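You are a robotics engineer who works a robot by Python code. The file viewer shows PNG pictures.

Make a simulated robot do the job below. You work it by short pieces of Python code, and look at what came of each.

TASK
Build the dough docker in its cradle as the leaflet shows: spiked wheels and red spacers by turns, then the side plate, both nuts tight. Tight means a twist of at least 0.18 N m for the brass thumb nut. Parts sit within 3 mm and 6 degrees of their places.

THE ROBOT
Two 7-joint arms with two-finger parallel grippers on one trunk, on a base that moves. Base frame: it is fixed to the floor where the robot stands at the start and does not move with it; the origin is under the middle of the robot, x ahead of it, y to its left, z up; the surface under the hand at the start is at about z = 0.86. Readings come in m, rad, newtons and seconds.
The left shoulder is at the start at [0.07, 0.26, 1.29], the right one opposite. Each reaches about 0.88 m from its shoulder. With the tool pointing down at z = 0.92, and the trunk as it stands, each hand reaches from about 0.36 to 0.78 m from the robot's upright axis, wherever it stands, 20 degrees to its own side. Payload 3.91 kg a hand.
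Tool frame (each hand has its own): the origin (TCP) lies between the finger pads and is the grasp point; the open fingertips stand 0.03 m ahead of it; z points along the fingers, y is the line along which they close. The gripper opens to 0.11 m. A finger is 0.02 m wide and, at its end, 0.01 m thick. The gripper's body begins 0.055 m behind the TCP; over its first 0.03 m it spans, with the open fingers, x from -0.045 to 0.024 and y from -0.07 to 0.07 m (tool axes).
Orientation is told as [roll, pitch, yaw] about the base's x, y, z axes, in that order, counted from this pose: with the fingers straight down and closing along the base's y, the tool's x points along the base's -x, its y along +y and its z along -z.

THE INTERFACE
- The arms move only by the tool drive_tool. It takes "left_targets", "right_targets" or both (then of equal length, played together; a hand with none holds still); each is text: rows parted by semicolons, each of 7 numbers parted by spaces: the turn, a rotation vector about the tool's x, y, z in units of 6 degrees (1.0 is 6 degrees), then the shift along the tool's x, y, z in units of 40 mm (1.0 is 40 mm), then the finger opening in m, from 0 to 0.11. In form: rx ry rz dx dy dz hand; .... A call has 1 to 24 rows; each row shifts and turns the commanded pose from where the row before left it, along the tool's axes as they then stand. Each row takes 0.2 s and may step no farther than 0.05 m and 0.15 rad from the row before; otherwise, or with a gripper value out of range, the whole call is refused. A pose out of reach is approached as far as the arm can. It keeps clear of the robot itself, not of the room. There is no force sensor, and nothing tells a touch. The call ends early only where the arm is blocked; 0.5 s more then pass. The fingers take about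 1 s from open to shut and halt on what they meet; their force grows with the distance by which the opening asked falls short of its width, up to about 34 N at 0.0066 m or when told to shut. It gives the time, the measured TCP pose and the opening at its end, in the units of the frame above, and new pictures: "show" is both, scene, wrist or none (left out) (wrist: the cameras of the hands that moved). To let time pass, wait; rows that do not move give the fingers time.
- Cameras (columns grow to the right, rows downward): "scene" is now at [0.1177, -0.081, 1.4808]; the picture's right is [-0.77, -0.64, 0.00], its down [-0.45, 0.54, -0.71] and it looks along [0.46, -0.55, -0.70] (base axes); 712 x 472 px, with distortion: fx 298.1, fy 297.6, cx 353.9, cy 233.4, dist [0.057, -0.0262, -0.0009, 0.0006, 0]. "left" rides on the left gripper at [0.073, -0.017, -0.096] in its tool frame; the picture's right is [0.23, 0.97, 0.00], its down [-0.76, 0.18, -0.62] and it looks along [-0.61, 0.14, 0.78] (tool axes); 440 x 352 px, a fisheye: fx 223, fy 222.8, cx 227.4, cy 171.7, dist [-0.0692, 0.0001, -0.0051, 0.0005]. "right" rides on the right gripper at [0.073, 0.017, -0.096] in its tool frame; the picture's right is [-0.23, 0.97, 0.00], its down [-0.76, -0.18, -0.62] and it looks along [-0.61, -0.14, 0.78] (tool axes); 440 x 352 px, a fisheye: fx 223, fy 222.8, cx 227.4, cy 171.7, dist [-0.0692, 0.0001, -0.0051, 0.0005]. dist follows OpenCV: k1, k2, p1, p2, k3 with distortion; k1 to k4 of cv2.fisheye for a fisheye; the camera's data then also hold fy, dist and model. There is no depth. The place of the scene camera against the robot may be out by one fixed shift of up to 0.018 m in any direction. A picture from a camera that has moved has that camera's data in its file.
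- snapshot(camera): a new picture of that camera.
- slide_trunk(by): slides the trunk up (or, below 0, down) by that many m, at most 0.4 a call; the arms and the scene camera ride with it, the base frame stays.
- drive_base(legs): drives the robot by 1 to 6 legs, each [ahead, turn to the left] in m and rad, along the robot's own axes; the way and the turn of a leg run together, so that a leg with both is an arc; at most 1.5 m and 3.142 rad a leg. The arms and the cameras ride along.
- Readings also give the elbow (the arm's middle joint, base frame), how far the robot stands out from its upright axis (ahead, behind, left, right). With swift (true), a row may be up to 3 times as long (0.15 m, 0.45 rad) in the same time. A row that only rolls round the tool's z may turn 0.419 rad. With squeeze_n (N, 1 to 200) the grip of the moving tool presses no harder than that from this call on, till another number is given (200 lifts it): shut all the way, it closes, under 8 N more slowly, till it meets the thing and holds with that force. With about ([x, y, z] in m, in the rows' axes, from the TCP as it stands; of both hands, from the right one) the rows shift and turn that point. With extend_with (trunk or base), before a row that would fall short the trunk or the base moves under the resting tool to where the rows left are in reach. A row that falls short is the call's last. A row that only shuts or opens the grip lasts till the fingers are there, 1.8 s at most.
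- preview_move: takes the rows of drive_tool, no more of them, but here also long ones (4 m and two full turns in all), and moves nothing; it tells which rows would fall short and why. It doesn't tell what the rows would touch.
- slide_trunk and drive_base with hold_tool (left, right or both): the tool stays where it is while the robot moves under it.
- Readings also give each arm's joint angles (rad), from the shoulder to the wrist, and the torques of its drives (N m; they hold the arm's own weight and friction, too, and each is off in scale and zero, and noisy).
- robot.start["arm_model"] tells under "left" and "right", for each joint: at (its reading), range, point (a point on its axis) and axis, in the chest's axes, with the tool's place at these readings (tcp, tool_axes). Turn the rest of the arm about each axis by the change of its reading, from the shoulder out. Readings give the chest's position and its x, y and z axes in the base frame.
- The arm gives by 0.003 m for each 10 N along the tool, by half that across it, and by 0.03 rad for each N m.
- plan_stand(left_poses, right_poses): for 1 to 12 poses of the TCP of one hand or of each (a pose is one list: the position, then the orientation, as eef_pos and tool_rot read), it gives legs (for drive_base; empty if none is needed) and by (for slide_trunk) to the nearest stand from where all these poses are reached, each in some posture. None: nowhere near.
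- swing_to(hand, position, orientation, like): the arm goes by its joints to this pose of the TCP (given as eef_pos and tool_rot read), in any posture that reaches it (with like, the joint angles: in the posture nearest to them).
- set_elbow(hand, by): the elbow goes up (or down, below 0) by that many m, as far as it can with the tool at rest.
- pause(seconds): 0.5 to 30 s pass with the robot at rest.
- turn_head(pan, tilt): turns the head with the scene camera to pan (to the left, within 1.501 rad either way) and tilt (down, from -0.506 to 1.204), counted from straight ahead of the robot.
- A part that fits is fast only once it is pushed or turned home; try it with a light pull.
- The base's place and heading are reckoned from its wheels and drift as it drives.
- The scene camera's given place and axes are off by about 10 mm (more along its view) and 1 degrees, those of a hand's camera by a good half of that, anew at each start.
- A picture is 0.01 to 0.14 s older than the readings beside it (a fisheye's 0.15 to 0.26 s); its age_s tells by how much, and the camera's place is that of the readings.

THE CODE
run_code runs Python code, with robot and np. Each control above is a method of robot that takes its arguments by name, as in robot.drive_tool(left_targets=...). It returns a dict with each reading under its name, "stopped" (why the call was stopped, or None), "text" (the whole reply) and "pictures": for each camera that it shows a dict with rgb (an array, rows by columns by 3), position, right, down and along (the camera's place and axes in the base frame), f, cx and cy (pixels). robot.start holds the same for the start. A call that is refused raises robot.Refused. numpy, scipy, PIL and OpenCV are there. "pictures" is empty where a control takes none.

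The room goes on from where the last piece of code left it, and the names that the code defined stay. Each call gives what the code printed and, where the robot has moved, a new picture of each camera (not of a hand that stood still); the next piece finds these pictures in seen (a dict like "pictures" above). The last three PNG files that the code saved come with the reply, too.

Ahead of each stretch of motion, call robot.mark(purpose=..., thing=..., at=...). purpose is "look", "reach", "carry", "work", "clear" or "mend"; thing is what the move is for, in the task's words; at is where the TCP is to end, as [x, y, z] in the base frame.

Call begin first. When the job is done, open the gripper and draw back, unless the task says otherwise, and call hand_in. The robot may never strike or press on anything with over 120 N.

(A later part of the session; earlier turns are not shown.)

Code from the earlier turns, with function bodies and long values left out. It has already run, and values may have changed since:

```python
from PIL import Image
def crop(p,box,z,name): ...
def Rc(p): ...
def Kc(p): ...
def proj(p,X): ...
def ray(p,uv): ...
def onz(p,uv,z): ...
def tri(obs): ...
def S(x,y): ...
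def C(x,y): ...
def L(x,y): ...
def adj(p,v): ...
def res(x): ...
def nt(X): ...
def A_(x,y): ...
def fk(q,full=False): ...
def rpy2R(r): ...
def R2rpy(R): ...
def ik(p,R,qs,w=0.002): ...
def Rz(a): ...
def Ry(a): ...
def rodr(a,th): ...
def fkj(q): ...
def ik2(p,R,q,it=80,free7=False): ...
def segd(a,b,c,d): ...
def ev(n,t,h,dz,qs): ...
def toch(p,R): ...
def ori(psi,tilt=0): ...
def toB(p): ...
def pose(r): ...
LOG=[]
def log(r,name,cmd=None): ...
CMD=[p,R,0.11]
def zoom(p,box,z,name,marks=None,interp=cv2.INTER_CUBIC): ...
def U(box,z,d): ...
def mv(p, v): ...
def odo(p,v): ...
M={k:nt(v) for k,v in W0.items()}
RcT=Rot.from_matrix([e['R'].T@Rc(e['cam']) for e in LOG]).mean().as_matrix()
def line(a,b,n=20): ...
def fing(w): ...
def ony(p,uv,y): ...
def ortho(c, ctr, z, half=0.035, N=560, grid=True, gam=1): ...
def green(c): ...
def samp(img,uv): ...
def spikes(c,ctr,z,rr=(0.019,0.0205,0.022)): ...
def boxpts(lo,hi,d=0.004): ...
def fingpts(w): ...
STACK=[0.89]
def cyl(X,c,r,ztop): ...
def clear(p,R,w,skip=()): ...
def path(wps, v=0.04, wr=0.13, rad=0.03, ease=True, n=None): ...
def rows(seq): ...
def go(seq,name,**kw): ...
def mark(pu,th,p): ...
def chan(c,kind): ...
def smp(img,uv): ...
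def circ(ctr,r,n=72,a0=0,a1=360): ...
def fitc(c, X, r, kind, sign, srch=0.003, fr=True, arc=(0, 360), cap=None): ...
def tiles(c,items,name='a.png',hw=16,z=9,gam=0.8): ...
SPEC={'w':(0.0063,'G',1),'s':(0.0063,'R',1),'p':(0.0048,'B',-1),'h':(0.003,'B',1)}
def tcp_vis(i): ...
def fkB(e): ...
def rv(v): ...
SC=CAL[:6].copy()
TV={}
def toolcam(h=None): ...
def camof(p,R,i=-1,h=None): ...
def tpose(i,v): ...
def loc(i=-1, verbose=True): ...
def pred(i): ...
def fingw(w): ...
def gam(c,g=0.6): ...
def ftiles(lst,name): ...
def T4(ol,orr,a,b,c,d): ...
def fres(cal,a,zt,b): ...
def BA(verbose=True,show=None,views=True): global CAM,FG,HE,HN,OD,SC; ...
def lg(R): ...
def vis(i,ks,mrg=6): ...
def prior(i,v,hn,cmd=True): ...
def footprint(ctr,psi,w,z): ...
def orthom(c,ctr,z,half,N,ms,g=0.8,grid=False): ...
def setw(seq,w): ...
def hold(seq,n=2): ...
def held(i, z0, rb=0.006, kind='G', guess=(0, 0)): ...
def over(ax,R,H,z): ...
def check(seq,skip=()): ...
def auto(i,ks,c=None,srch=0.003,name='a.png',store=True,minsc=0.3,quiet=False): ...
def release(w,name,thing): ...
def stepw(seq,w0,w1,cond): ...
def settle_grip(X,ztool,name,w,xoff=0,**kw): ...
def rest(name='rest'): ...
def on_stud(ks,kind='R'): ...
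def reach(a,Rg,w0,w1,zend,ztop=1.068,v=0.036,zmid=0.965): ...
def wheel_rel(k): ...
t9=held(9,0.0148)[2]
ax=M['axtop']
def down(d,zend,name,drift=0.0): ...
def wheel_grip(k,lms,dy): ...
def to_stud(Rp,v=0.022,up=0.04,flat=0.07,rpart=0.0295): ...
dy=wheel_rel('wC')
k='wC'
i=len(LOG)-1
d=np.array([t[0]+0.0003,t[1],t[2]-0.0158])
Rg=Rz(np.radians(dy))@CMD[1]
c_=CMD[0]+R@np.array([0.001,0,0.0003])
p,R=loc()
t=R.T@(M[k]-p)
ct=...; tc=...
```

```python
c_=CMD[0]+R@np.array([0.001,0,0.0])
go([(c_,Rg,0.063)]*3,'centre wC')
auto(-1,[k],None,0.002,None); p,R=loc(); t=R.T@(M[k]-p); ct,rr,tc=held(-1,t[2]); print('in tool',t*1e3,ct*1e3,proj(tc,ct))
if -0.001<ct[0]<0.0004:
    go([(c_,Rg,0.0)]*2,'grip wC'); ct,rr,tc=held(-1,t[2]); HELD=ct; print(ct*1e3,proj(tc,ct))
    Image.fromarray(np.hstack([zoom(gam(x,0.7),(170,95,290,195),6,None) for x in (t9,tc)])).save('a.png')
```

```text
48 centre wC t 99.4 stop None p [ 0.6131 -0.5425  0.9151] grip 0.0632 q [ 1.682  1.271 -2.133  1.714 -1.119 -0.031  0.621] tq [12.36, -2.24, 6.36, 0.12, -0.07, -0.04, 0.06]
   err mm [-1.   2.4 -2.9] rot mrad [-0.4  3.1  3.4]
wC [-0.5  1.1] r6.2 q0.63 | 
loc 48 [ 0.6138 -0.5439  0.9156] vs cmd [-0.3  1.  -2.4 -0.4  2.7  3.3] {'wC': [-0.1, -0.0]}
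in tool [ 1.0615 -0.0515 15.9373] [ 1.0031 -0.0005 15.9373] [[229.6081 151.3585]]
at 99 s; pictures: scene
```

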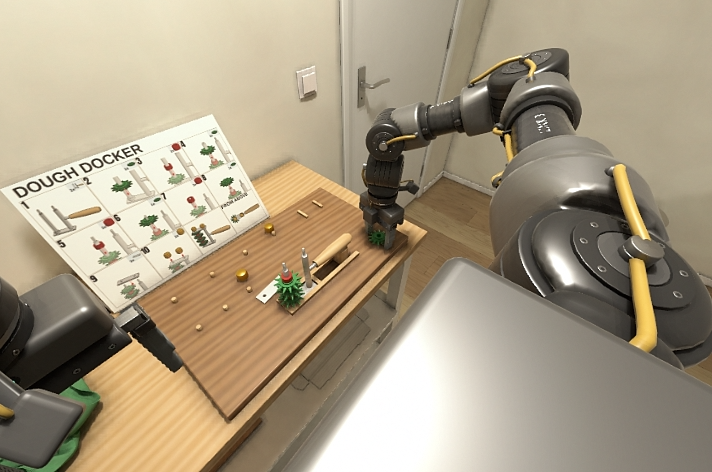

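```python
c_=CMD[0]+R@np.array([0.0012,0,0.0])
go([(c_,Rg,0.063)]*3,'centre wC')
auto(-1,[k],None,0.002,None); p,R=loc(); t=R.T@(M[k]-p); ct,rr,tc=held(-1,t[2]); print('in tool',t*1e3,ct*1e3,proj(tc,ct))
if -0.001<ct[0]<0.0004:
    go([(c_,Rg,0.0)]*2,'grip wC'); ct,rr,tc=held(-1,t[2]); HELD=ct; print(ct*1e3,proj(tc,ct))
    Image.fromarray(np.hstack([zoom(gam(x,0.7),(170,95,290,195),6,None) for x in (t9,tc)])).save('a.png')
```

```text
49 centre wC t 100.1 stop None p [ 0.6152 -0.5455  0.9166] grip 0.0632 q [ 1.684  1.271 -2.133  1.709 -1.121 -0.028  0.618] tq [12.91, -2.09, 6.55, 0.16, -0.06, -0.07, 0.06]
   err mm [ 1.3  0.6 -1.4] rot mrad [-2.4  3.5  2.4]
wC [ 0.1 -0.5] r6.1 q0.64 | 
loc 49 [ 0.6144 -0.5454  0.9167] vs cmd [ 0.6  0.8 -1.4 -1.1  3.   2.4] {'wC': [0.0, 0.1]}
in tool [-0.2696  0.8565 16.9996] [-0.2277  0.85   16.9996] [[231.3579 151.7418]]
50 grip wC t 101.5 stop None p [ 0.6151 -0.545   0.917 ] grip 0.056 q [ 1.684  1.272 -2.131  1.71  -1.122 -0.028  0.616] tq [12.3, -2.53, 6.43, 0.13, 0.11, -0.09, 0.06]
   err mm [ 1.2  1.1 -1. ] rot mrad [-1.2  4.3  4.4]
[-0.4364 -0.132  16.9996] [[229.888  152.3094]]
at 102 s; pictures: scene, right, a.png
```

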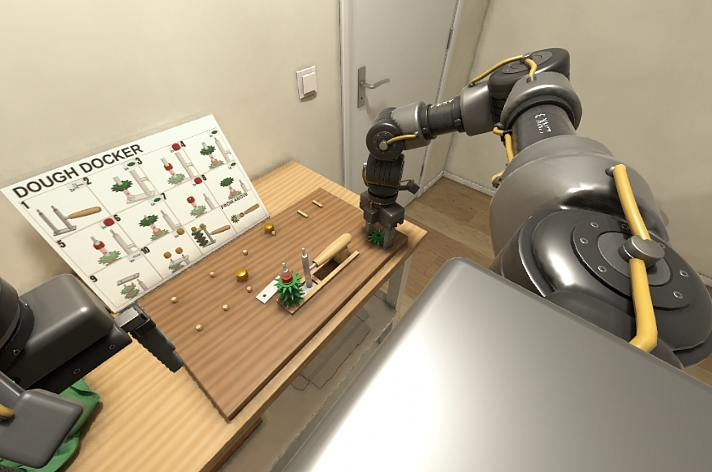

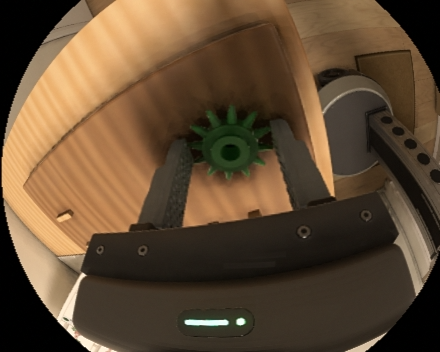

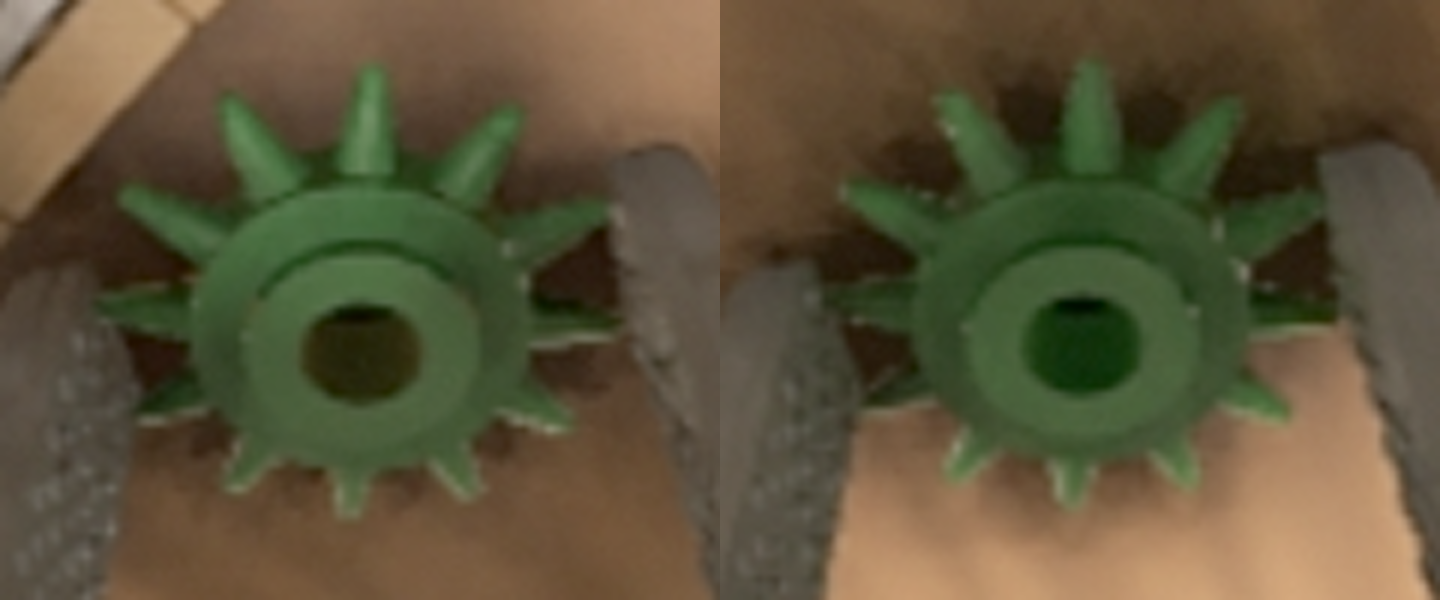

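```python
mark("carry","fourth spiked wheel",(ax[0],ax[1],1.013))
e=go([(CMD[0]+[0,0,0.004],CMD[1],0.0)]+[(CMD[0]+[0,0,0.012],CMD[1],0.0)]*4,'lift wC')
ct,rr,tc2=held(-1,HELD[2]); print(ct*1e3,rr)
Image.fromarray(np.hstack([zoom(gam(x,0.7),(170,95,290,195),6,None) for x in (tc,tc2)])).save('a.png')
```

```text
51 lift wC t 102.6 stop None p [ 0.6137 -0.5461  0.9304] grip 0.056 q [ 1.714  1.286 -2.115  1.728 -1.164 -0.023  0.621] tq [12.52, -2.9, 6.75, -0.18, -0.07, 0.04, 0.02]
   err mm [-0.2 -0.   0.4] rot mrad [-1.2  4.3  4.4]
[-0.422  -0.1247 16.9996] 0.006106434054510647
at 103 s; pictures: scene, right, a.png
```

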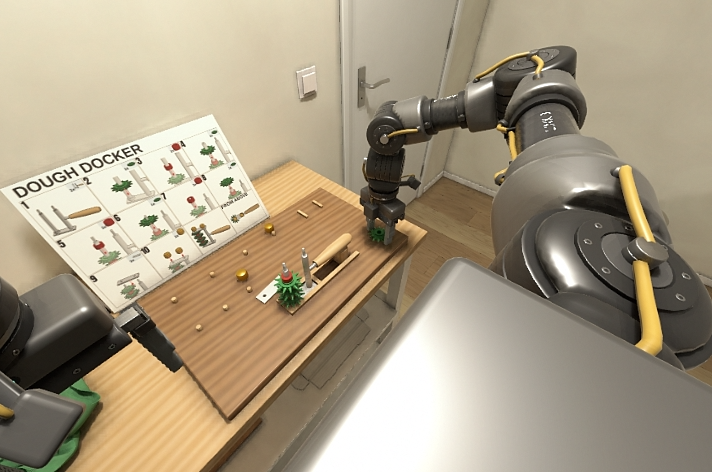

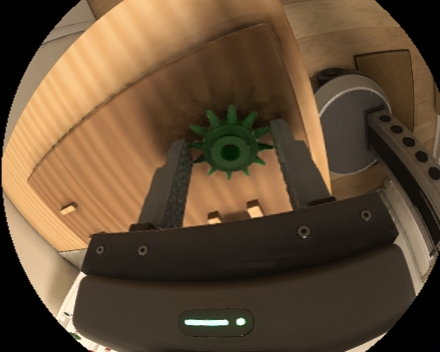

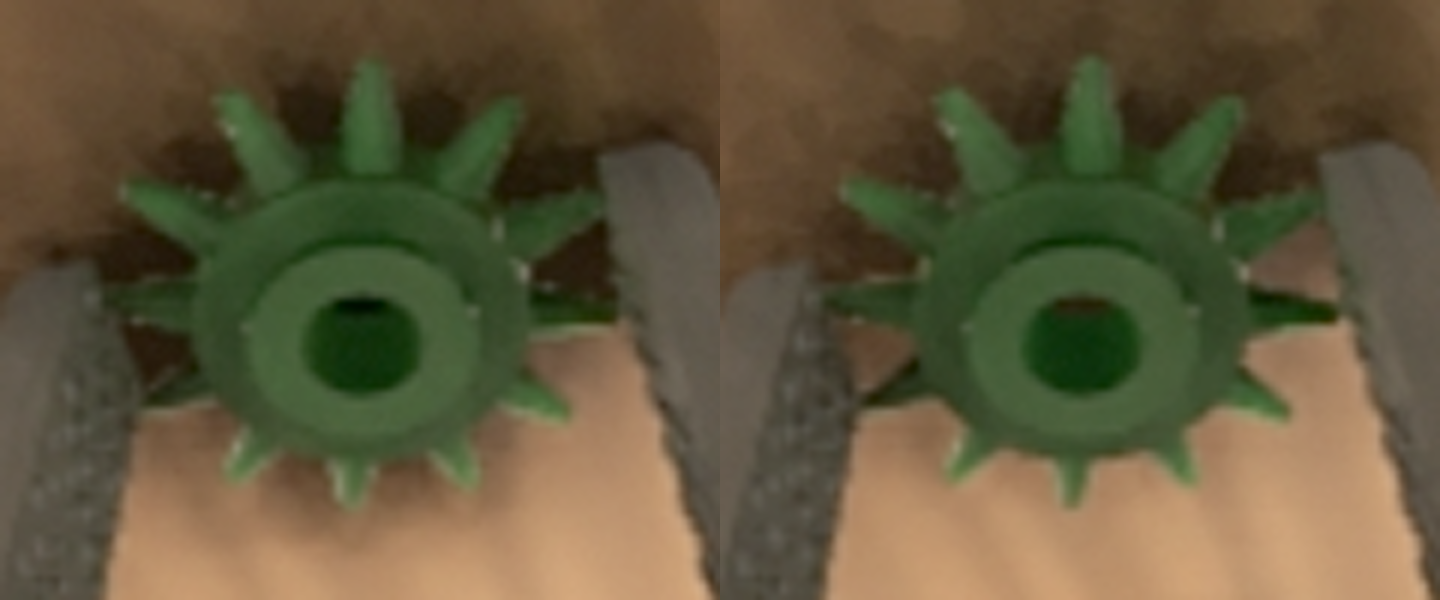

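```python
Rp=ori(75); seq=to_stud(Rp,up=0.055,flat=0.105); assert check(seq)>0.004 and len(seq)<=24
e=go(seq,'wC on stud')
d,p,R=on_stud(['h2','pf','pb','pc','pg'],'G')
```

```text
part to post, handle [0.0115 0.0221] [(276, -108), (276, -87), (272, -69), (258, -56), (239, -47), (220, -39), (201, -30), (182, -21), (163, -12), (144, -4), (125, 5), (106, 12), (85, 15), (64, 15), (43, 15), (23, 15), (3, 10), (0, -1), (0, -8), (0, -14), (0, -14), (0, -14)]
22 rows; nearest mm: [('fing-axle', 22), ('fing-post', 24), ('fing-handle', 37), ('fing-stack', 39)]
52 wC on stud t 107.1 stop None p [ 0.6415 -0.2713  1.0365] grip 0.056 q [ 1.936  0.71  -2.079  2.175 -1.199  0.079  1.682] tq [17.27, -2.01, 6.14, -0.28, 0.03, -0.08, 0.06]
   err mm [-2.1  0.3  1. ] rot mrad [ 1.4 -2.5 -1.9]
posttop [0.3 0.7] r2.2 q0.61 | h2 [0.3 0.3] r3.0 q0.94 | pf [0.7 0.2] r4.5 q0.58 | pb [0.2 0.1] r5.0 q0.51 | pc [0.7 0.5] r4.4 q0.54 | pg [0.7 0.7] r5.2 q0.92 | 
loc 52 [ 0.6417 -0.2722  1.0362] vs cmd [-1.9 -0.6  0.7  2.  -2.1 -1.4] {'posttop': [-0.1, -0.2], 'h2': [0.0, 0.2], 'pf': [0.2, 0.1], 'pb': [0.0, 0.3], 'pc': [0.2, -0.1], 'pg': [-0.0, -0.2]}
stud in tool [-2.0875 -2.2973 19.2207] bore [-0.4364 -0.132  16.9996] now [-0.4986 -0.1569 16.9996] 6.0
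shift [2.525  1.0352 0.    ]
at 107 s; pictures: scene, right, a.png
```

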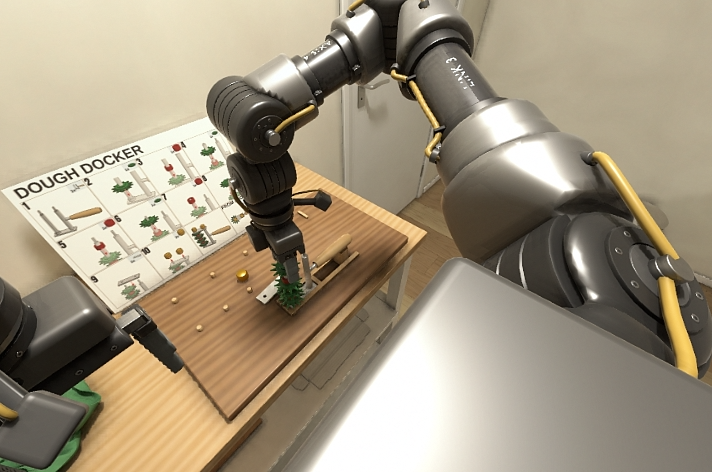

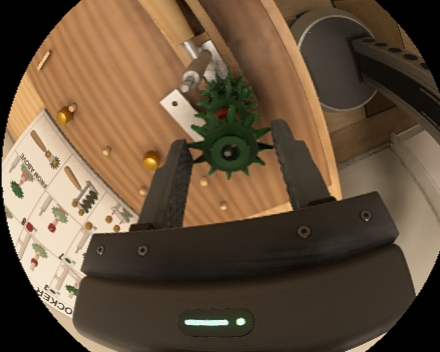

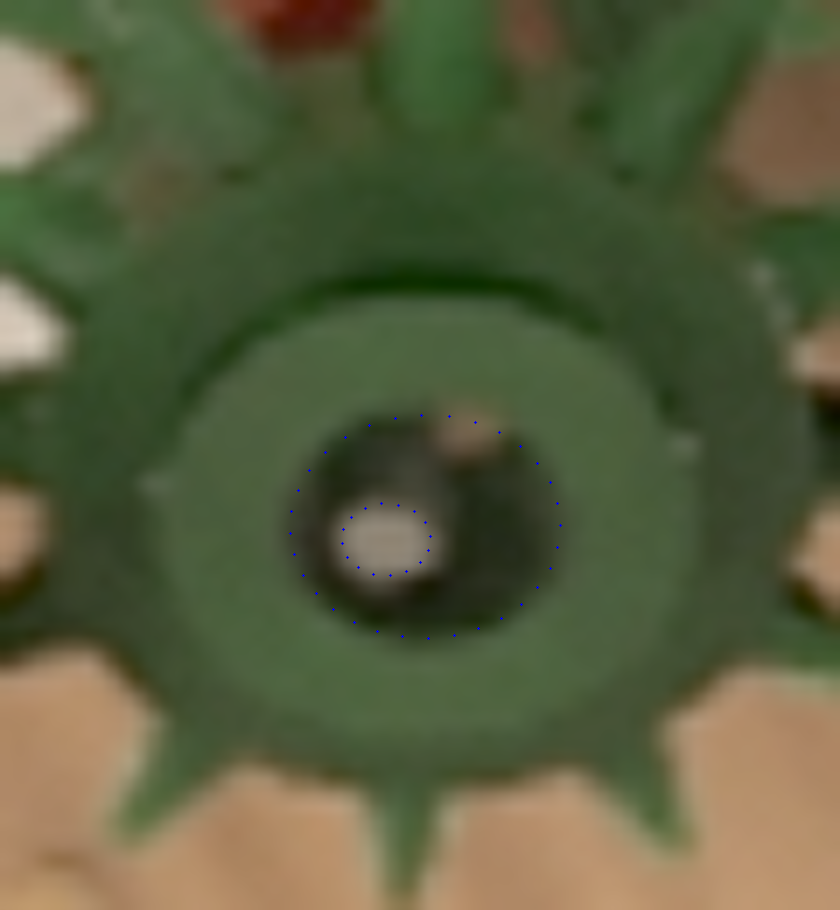

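```python
c_=CMD[0]+[0.0021,0.0010,-0.0025]
e=go([(c_,Rp,0.0)]*3,'wC centre')
d,p,R=on_stud(['h2','pf','pb','pc','pg'],'G')
```

```text
53 wC centre t 107.8 stop None p [ 0.6445 -0.2691  1.0331] grip 0.056 q [ 1.927  0.705 -2.079  2.164 -1.196  0.073  1.679] tq [17.74, -2.36, 6.25, -0.59, -0.02, -0.02, 0.04]
   err mm [-1.2  1.5  0.1] rot mrad [ 1.4 -2.5 -1.9]
posttop [1.2 1.1] r2.1 q0.71 | h2 [1.  0.6] r2.9 q0.91 | pf [0.8 0.6] r4.6 q0.58 | pb [0.9 0.2] r4.9 q0.48 | pc [1.4 0.6] r4.9 q0.56 | pg [1.  1.1] r5.2 q0.93 | 
loc 53 [ 0.6436 -0.2711  1.0333] vs cmd [-2.1 -0.5  0.4  2.8 -2.  -2. ] {'posttop': [-0.0, -0.3], 'h2': [0.0, 0.1], 'pf': [-0.0, 0.1], 'pb': [0.1, 0.3], 'pc': [0.2, -0.1], 'pg': [-0.1, -0.1]}
stud in tool [-0.5756 -0.8135 16.364 ] bore [-0.4364 -0.132  16.9996] now [-0.4395 -0.0954 16.9996] 6.0
shift [ 0.693  -0.0451  0.    ]
at 108 s; pictures: scene, right, a.png
```

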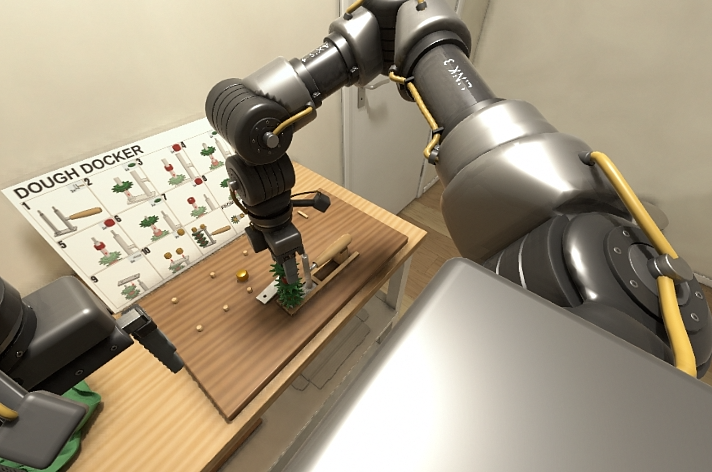

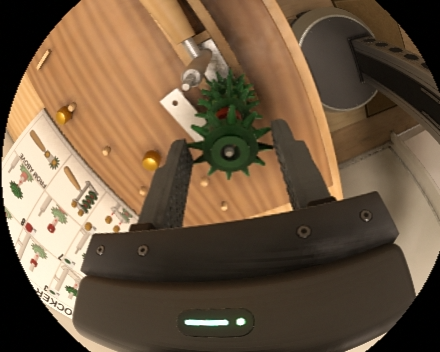

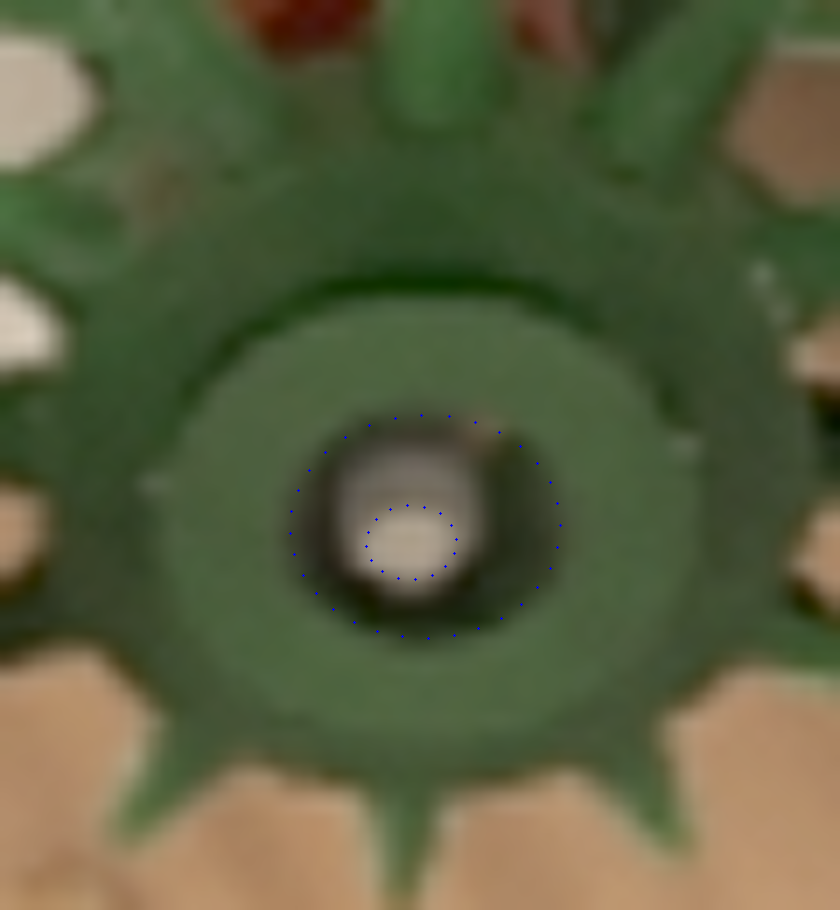

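```python
c0=CMD[0]+[0.0003,0,0]
seq=[(np.r_[c0[:2],z],Rp,0.0) for z in (1.029,1.024,1.018,1.0135,1.0135,1.0135)]
e=go(seq,'wC down'); zoom(gam(e['cam'],0.8),(140,60,320,230),5,'a.png')
# plate geometry from earlier views
pc_=(M['h1']+M['h2'])/2
Image.fromarray(np.vstack([orthom(CAM[v],pc_,M['h1'][2],0.05,1000,[],1.2,True)[270:730] for v in (5,19)])).save('b.png')
print(M['h1'],M['h2'],np.linalg.norm(M['h1']-M['h2']),np.linalg.norm(M['axtop']-M['posttop']))
```

```text
54 wC down t 109.1 stop None p [ 0.6454 -0.2711  1.0132] grip 0.056 q [ 1.876  0.7   -2.089  2.14  -1.178  0.028  1.658] tq [17.99, -1.58, 6.16, -0.22, -0.11, -0.24, 0.08]
   err mm [-0.7 -0.5 -0.3] rot mrad [ 1.9 -0.5 -1.9]
[ 0.7009 -0.2375  0.889 ] [ 0.7064 -0.287   0.889 ] 0.04984966149886146 0.04991089034383333
at 109 s; pictures: scene, right, a.png, b.png
```

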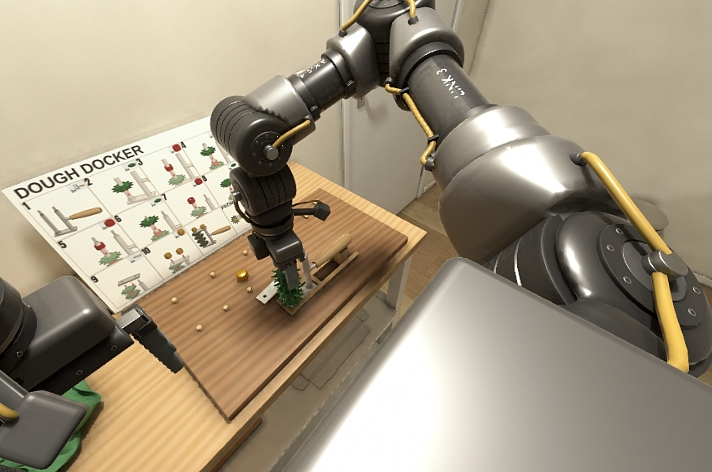

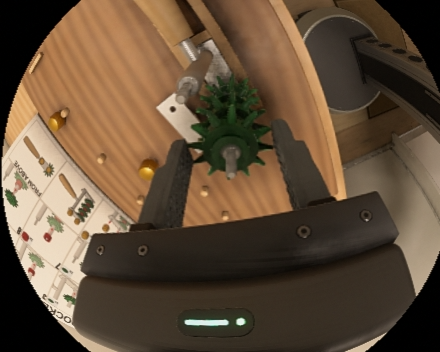

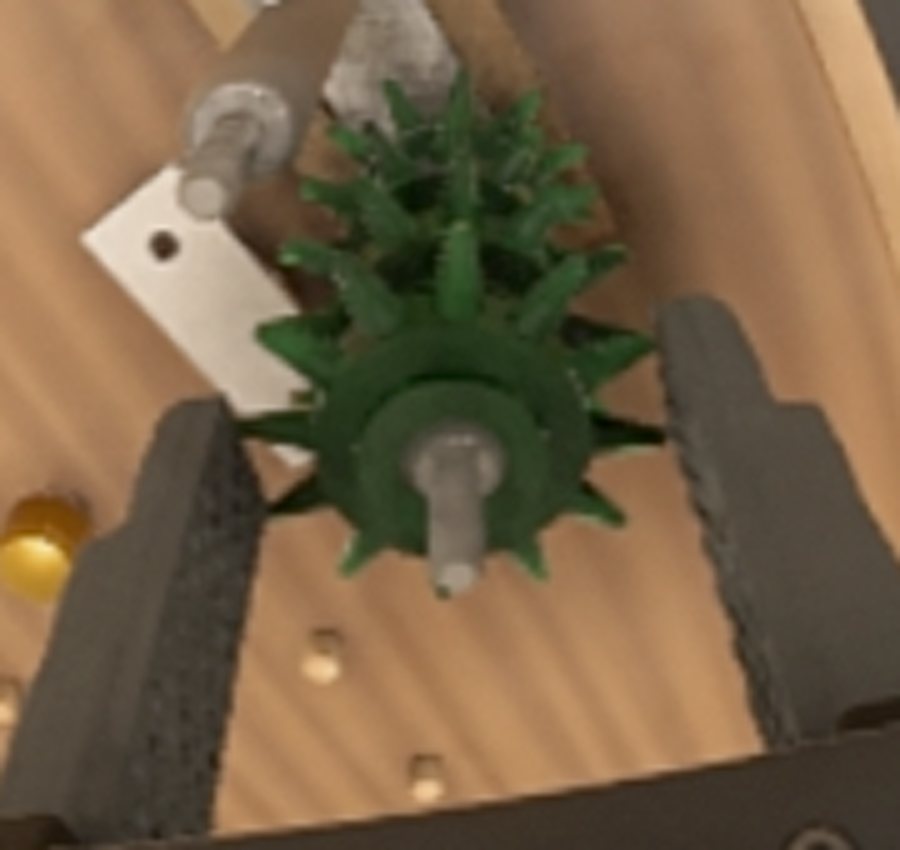

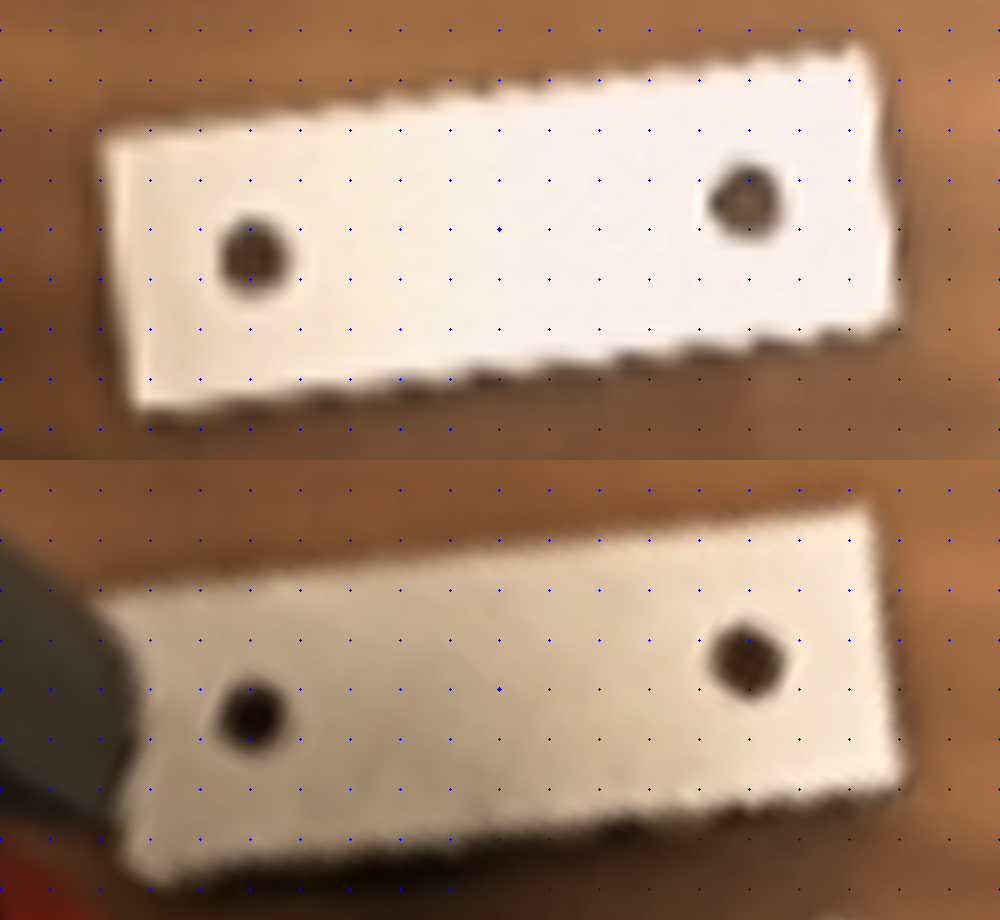

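```python
mark("clear","fourth spiked wheel",CMD[0])
e=go([(CMD[0].copy(),CMD[1],0.068)],'release wC')
STACK[0]=0.990
hv_=M['h1']-M['h2']; psiP=np.degrees(np.arctan2(-hv_[0],hv_[1])); print(psiP)
CC=np.array([-0.0098,0,0.0297]); un=Rz(np.radians(psiP))@[1,0,0]
for th in (18,20,22):
    Rg=ori(psiP,th); G=np.r_[pc_[:2],0.8845]+un*0.003-Rg@CC
    d=clear(G,Rg,0.09); print(th,G,[(k,round(v*1e3)) for k,v in sorted(d.items(),key=lambda x:x[1])[:4]], ik2(*toch(G,Rg),LOG[-1]['q'],free7=True)[0], ik2(*toch(G+[-0.059,-0.033,0.14],ori(0,th)),LOG[-1]['q'],free7=True)[0])
Rg=ori(psiP,20); G=np.r_[pc_[:2],0.8845]+un*0.003-Rg@CC
seq=path([((CMD[0][0],CMD[0][1],1.066),Rp,0),(G+[0.03,0,0.135],ori(25,14),0),(G-Rg[:,2]*0.06,Rg,0),(G-Rg[:,2]*0.012,Rg,0)],v=0.03,wr=0.14,rad=0.025)
seq=hold(stepw(seq,0.068,0.092,lambda p:p[0]>0.69)+[(G-Rg[:,2]*0.008,Rg,0.092)],2); check(seq)
print(np.array([a for a,_,_ in seq]).round(4)); print(robot.preview_move(right_targets=rows(seq))['text'])
```

```text
55 release wC t 109.7 stop None p [ 0.6455 -0.2713  1.0129] grip 0.068 q [ 1.876  0.702 -2.089  2.142 -1.178  0.028  1.66 ] tq [17.96, -1.46, 6.18, 0.05, -0.05, -0.06, 0.06]
   err mm [-0.5 -0.7 -0.6] rot mrad [ 3.9 -1.  -1.9]
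6.321054587606175
18 [ 0.7065 -0.2619  0.9158] [('cam-axle', 5), ('body-stack', 28), ('fing-pa', 29), ('cam-stack', 30)] [ 1.6076  0.4405 -2.1227  1.4495 -1.2393  0.343   2.4547] [ 1.9816  0.645  -2.1729  1.895  -1.2682  0.4931  2.7345]
20 [ 0.7076 -0.2618  0.9158] [('cam-axle', 8), ('fing-pa', 29), ('body-stack', 31), ('cam-stack', 32)] [ 1.6083  0.4137 -2.1462  1.4033 -1.2492  0.3945  2.4279] [ 1.9791  0.6252 -2.1893  1.8601 -1.2734  0.5337  2.7085]
22 [ 0.7087 -0.2617  0.9157] [('cam-axle', 12), ('fing-pa', 28), ('fing-stack', 33), ('body-stack', 34)] [ 1.608   0.3854 -2.1719  1.3548 -1.2599  0.4473  2.3986] [ 1.9761  0.6046 -2.207   1.8248 -1.279   0.5746  2.6815]
17 rows; nearest mm: [('fing-stack', 4), ('cam-axle', 16), ('fing-axle', 19), ('fing-pa', 29)]
[[ 0.646  -0.2706  1.0297]
 [ 0.6474 -0.2705  1.0511]
 [ 0.6554 -0.2697  1.0608]
 [ 0.6705 -0.2682  1.0619]
 [ 0.6844 -0.2669  1.0596]
 [ 0.6983 -0.2656  1.0573]
 [ 0.7123 -0.2642  1.055 ]
 [ 0.7272 -0.2627  1.0492]
 [ 0.7343 -0.2616  1.0374]
 [ 0.7334 -0.2608  1.0164]
 [ 0.7296 -0.26    0.9871]
 [ 0.7229 -0.2601  0.9587]
 [ 0.7152 -0.261   0.9367]
 [ 0.7117 -0.2613  0.927 ]
 [ 0.7103 -0.2615  0.9233]
 [ 0.7103 -0.2615  0.9233]
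 [ 0.7103 -0.2615  0.9233]]
every row is in reach
at 110 s; pictures: scene, right
```

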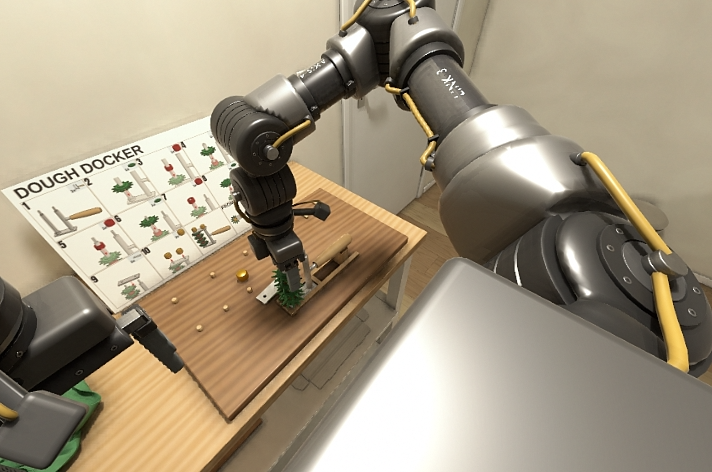

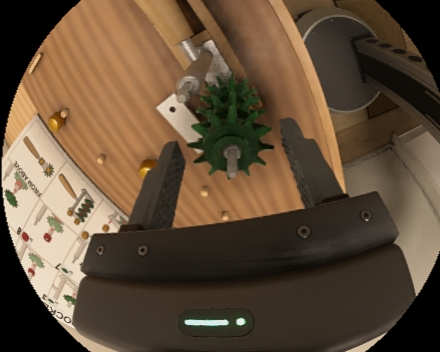

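```python
cor=np.array([[x,y,z] for x in(-.019,.019) for y in(-.019,.019) for z in(-.036,.002)])
ed=np.concatenate([line(cor[i],cor[j],12) for i in range(8) for j in range(i) if (cor[i]!=cor[j]).sum()==1])@RcT.T+np.array([0.075,0.015,-0.0953])
ims=[]
for i in (0,1,55,22):
    c=adj(LOG[i]['scene'],SC); uv=proj(c,ed@LOG[i]['R'].T+LOG[i]['p']); u,v=uv.mean(0).astype(int)
    ims.append(zoom(gam(c,0.6),(u-32,v-32,u+32,v+32),9,None,[uv]))
Image.fromarray(np.vstack([np.hstack(ims[:2]),np.hstack(ims[2:])])).save('a.png')
```

```text
at 110 s; pictures: a.png
```

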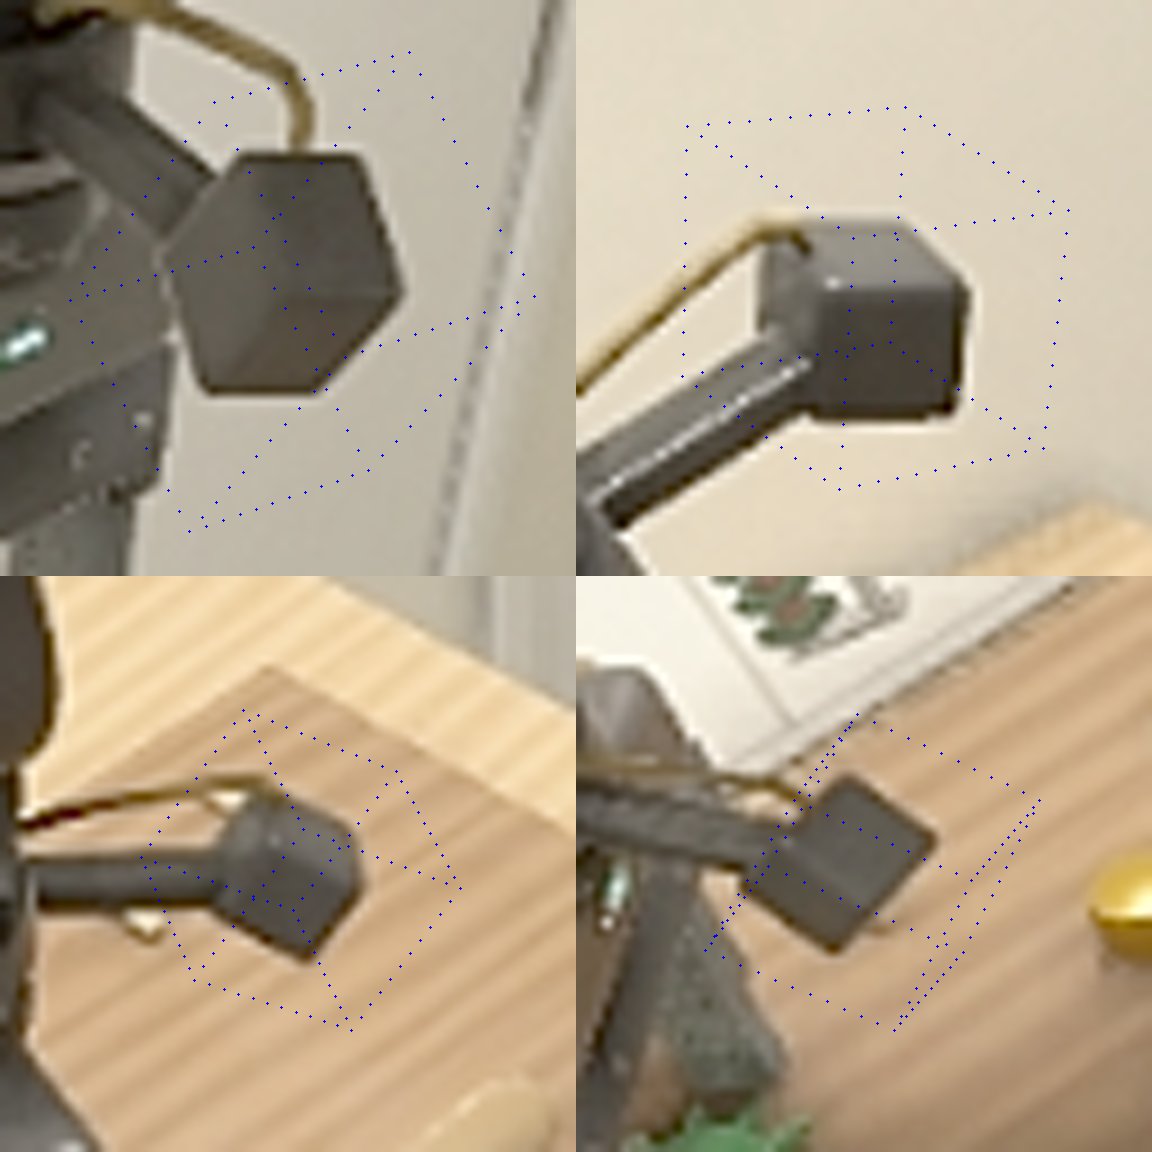

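```python
CAMB=boxpts((-0.014,-0.014,-0.030),(0.014,0.014,0.0),0.003)@RcT.T+np.array([0.075,0.015,-0.0953])
for th in (12,15):
    Rg=ori(psiP,th); G=np.r_[pc_[:2],0.8845]+un*0.005-Rg@CC
    d=clear(G,Rg,0.09); print(th,G,[(k,round(v*1e3)) for k,v in sorted(d.items(),key=lambda x:x[1])[:4]])
seq=path([((CMD[0][0],CMD[0][1],1.066),Rp,0),(G+[0.03,0,0.135],ori(25,11),0),(G-Rg[:,2]*0.06,Rg,0),(G-Rg[:,2]*0.012,Rg,0)],v=0.03,wr=0.14,rad=0.025)
seq=hold(stepw(seq,0.068,0.092,lambda p:p[0]>0.69)+[(G-Rg[:,2]*0.008,Rg,0.092)],2); assert check(seq)>0.003
t_=robot.preview_move(right_targets=rows(seq))['text']; print(t_); assert t_.startswith('every')
mark("reach","side plate",G)
e=go(seq,'at plate')
c=pred(-1); zoom(c,(40,0,420,250),4,'b.png',[proj(c,list(M.values()))])
zoom(e['scene'],(230,220,350,330),8,'c.png')
```

```text
12 [ 0.7053 -0.2621  0.9156] [('cam-axle', 5), ('body-stack', 20), ('cam-stack', 28), ('fing-pa', 29)]
15 [ 0.7069 -0.2619  0.9157] [('cam-axle', 6), ('body-stack', 25), ('fing-pa', 28), ('cam-stack', 31)]
17 rows; nearest mm: [('fing-stack', 4), ('cam-axle', 13), ('fing-axle', 19), ('body-stack', 27)]
every row is in reach
56 at plate t 113.3 stop None p [ 0.7095 -0.261   0.9225] grip 0.0921 q [ 1.637  0.463 -2.128  1.515 -1.204  0.298  2.501] tq [22.33, 0.08, 5.97, -0.29, -0.33, 0.12, 0.09]
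   err mm [ 0.6  0.7 -1. ] rot mrad [-0.7 -2.9 -3. ]
at 113 s; pictures: scene, right, b.png, c.png
```

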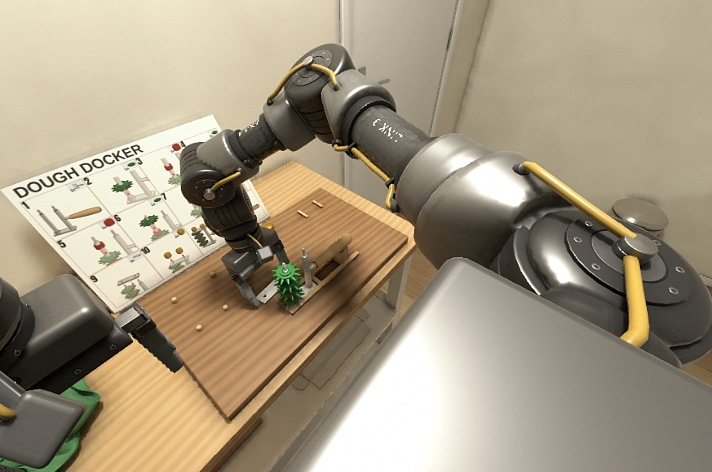

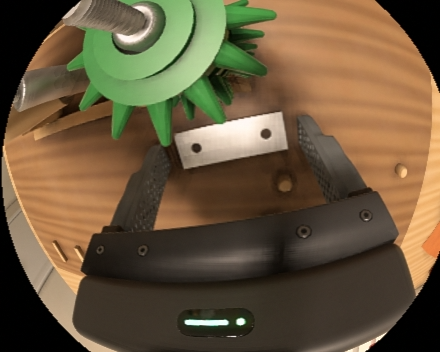

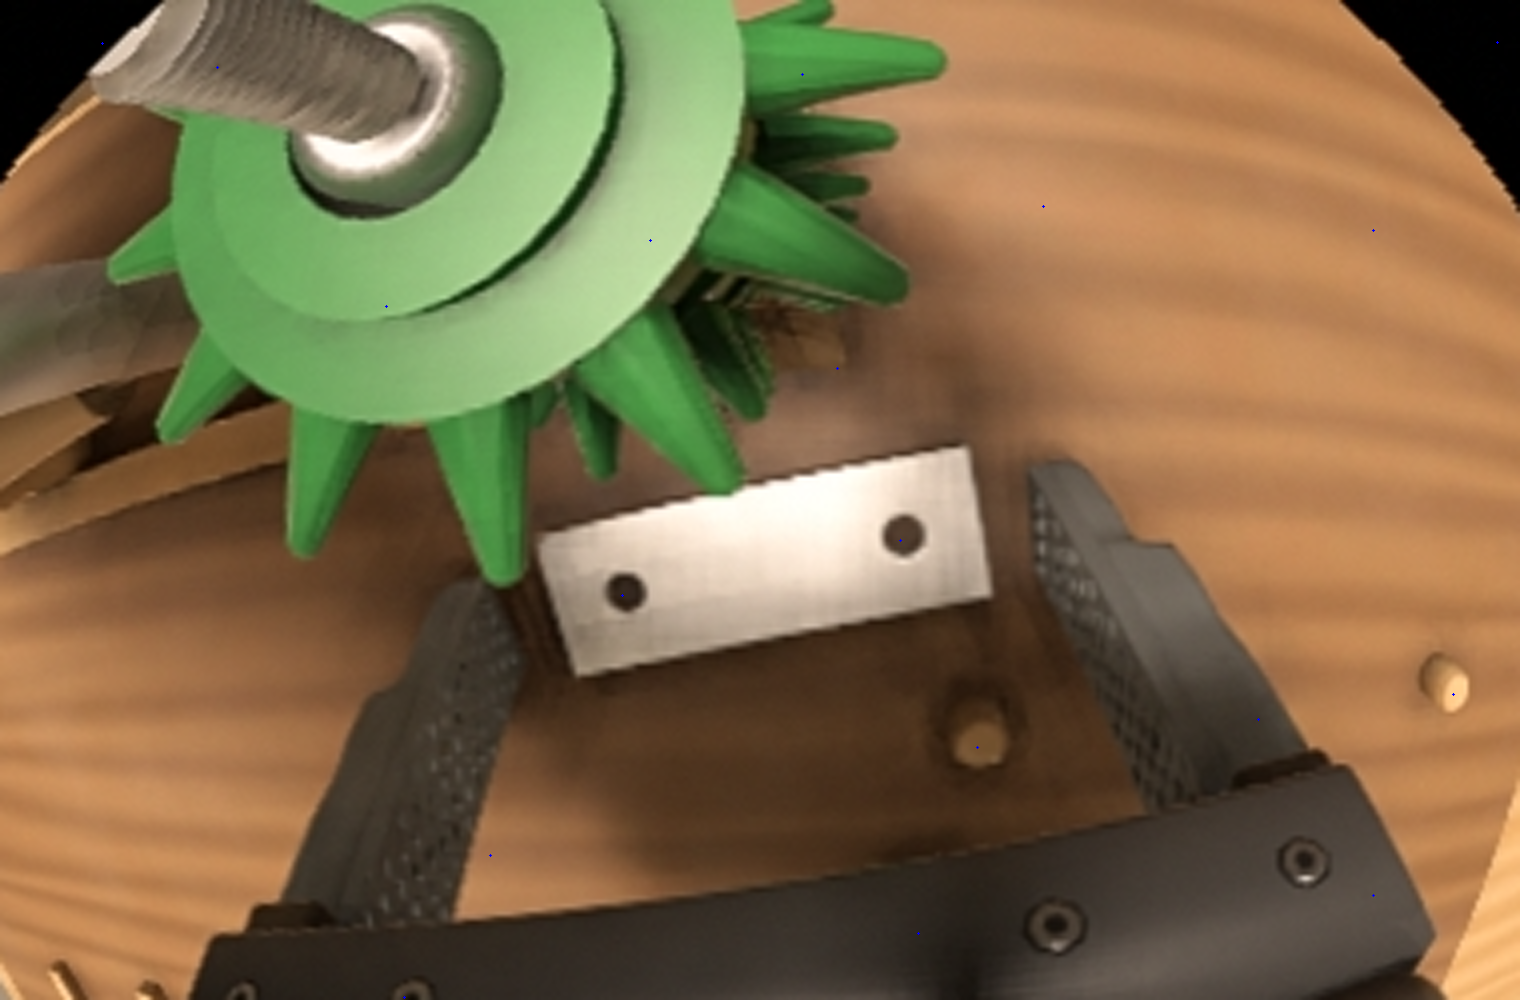

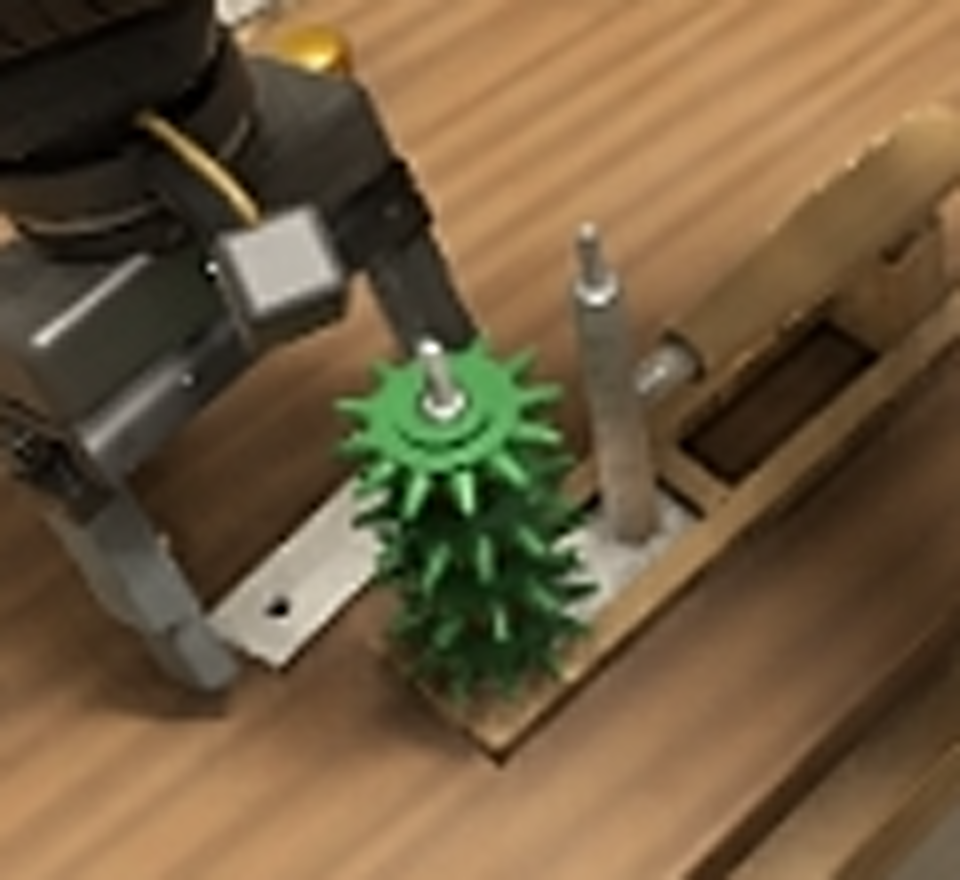

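```python
SPEC['h']=(0.0033,'B',1)
auto(-1,['h1','h2','pa','pc'],None,0.002)
BA(show=['h1','h2','axtop'],views=1)
i=len(LOG)-1; p,R=tpose(i,TV[i]); pc_=(M['h1']+M['h2'])/2; hv_=M['h1']-M['h2']; psiP=np.degrees(np.arctan2(-hv_[0],hv_[1]))
print('corner',p+R@CC,'plate centre',pc_,psiP,'yaw',np.degrees(np.arctan2(-R[0,1],R[1,1])),'roll',R[2,1],'target-now',(G-p)*1e3)
```

```text
h1 [-0.8  0.6] r3.4 q0.89 | h2 [-0.5  0.8] r3.2 q0.98 | pa [-0.4  0.8] r4.9 q0.61 | pc [-0.2  0.9] r4.8 q0.58 | 
cost 188.8 hand [ 0.076   0.0153 -0.0978] [-0.0117  0.005   0.002 ] sd [0.0003 0.0002 0.0009 0.0011 0.001  0.0009] finger [0.0098 0.0295 0.0007] [0.0001 0.0008 0.0002]
56 [ 0.7 -0.3  0.  -0.6  1.3  2.3] [ 1.3  0.4 -0.9 -1.2 -1.6 -0.7]
axtop [ 0.6446 -0.2706  1.0171] [0.3 0.3 1. ]
h1 [ 0.7009 -0.2374  0.8891] [0.3 0.3 1. ]
h2 [ 0.7065 -0.2869  0.8891] [0.3 0.3 1. ]
S1 {'s3': [-0.1, 0.8]}
S0 {'wA': [-0.2, 0.8], 'c1': [-0.3, 1.0]}
corner [ 0.7121 -0.2611  0.8913] plate centre [ 0.7037 -0.2622  0.8891] 6.492913656612003 yaw 6.281586093948805 roll -0.0014055841818066716 target-now [-3.3794 -0.5928 -6.8136]
at 113 s; pictures: a.png
```

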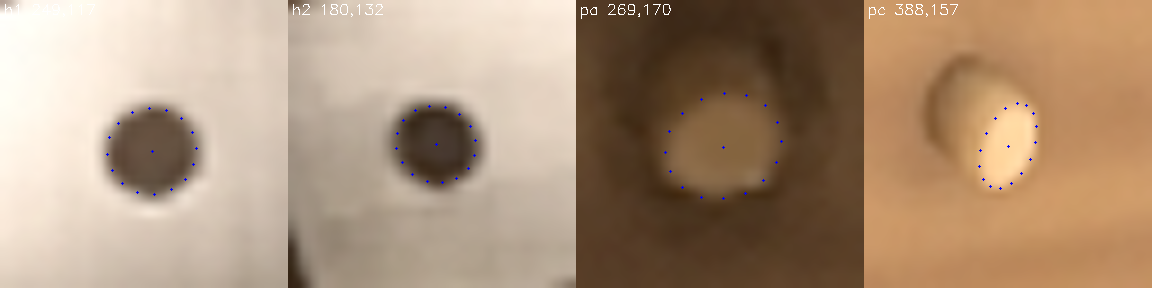

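```python
Rg2=Rz(np.radians(0.2))@Rg
c_=CMD[0]+[-0.0030,-0.0007,-0.0060]
go([(CMD[0]+[-0.002,-0.0005,-0.004],Rg2,0.086)]+[(c_,Rg2,0.086)]*3,'down plate')
auto(-1,['h1','h2','pa','pc'],None,0.002,None); p,R=loc(); print('corner',p+R@CC)
zoom(pred(-1),(130,80,330,210),7,'a.png')
```

```text
57 down plate t 114.5 stop None p [ 0.7069 -0.262   0.9182] grip 0.0861 q [ 1.627  0.464 -2.128  1.52  -1.199  0.288  2.501] tq [23.01, 0.47, 5.95, -0.24, -0.47, 0.25, 0.04]
   err mm [0.9 0.3 0.7] rot mrad [-1.   0.1 -0.5]
h1 [ 0.1 -1.3] r3.4 q0.96 | h2 [ 0.3 -1.6] r3.2 q0.99 | pa [ 0.8 -0.8] r5.2 q0.62 | pc [0.8 0.4] r4.8 q0.58 | 
loc 57 [ 0.7066 -0.2609  0.9166] vs cmd [ 0.7  1.4 -0.9 -1.5 -0.4 -0.6] {'h1': [0.3, 0.2], 'h2': [0.2, 0.0], 'pa': [-0.2, -0.1], 'pc': [-0.1, -0.2]}
corner [ 0.7084 -0.2608  0.8853]
at 114 s; pictures: scene, right, a.png
```

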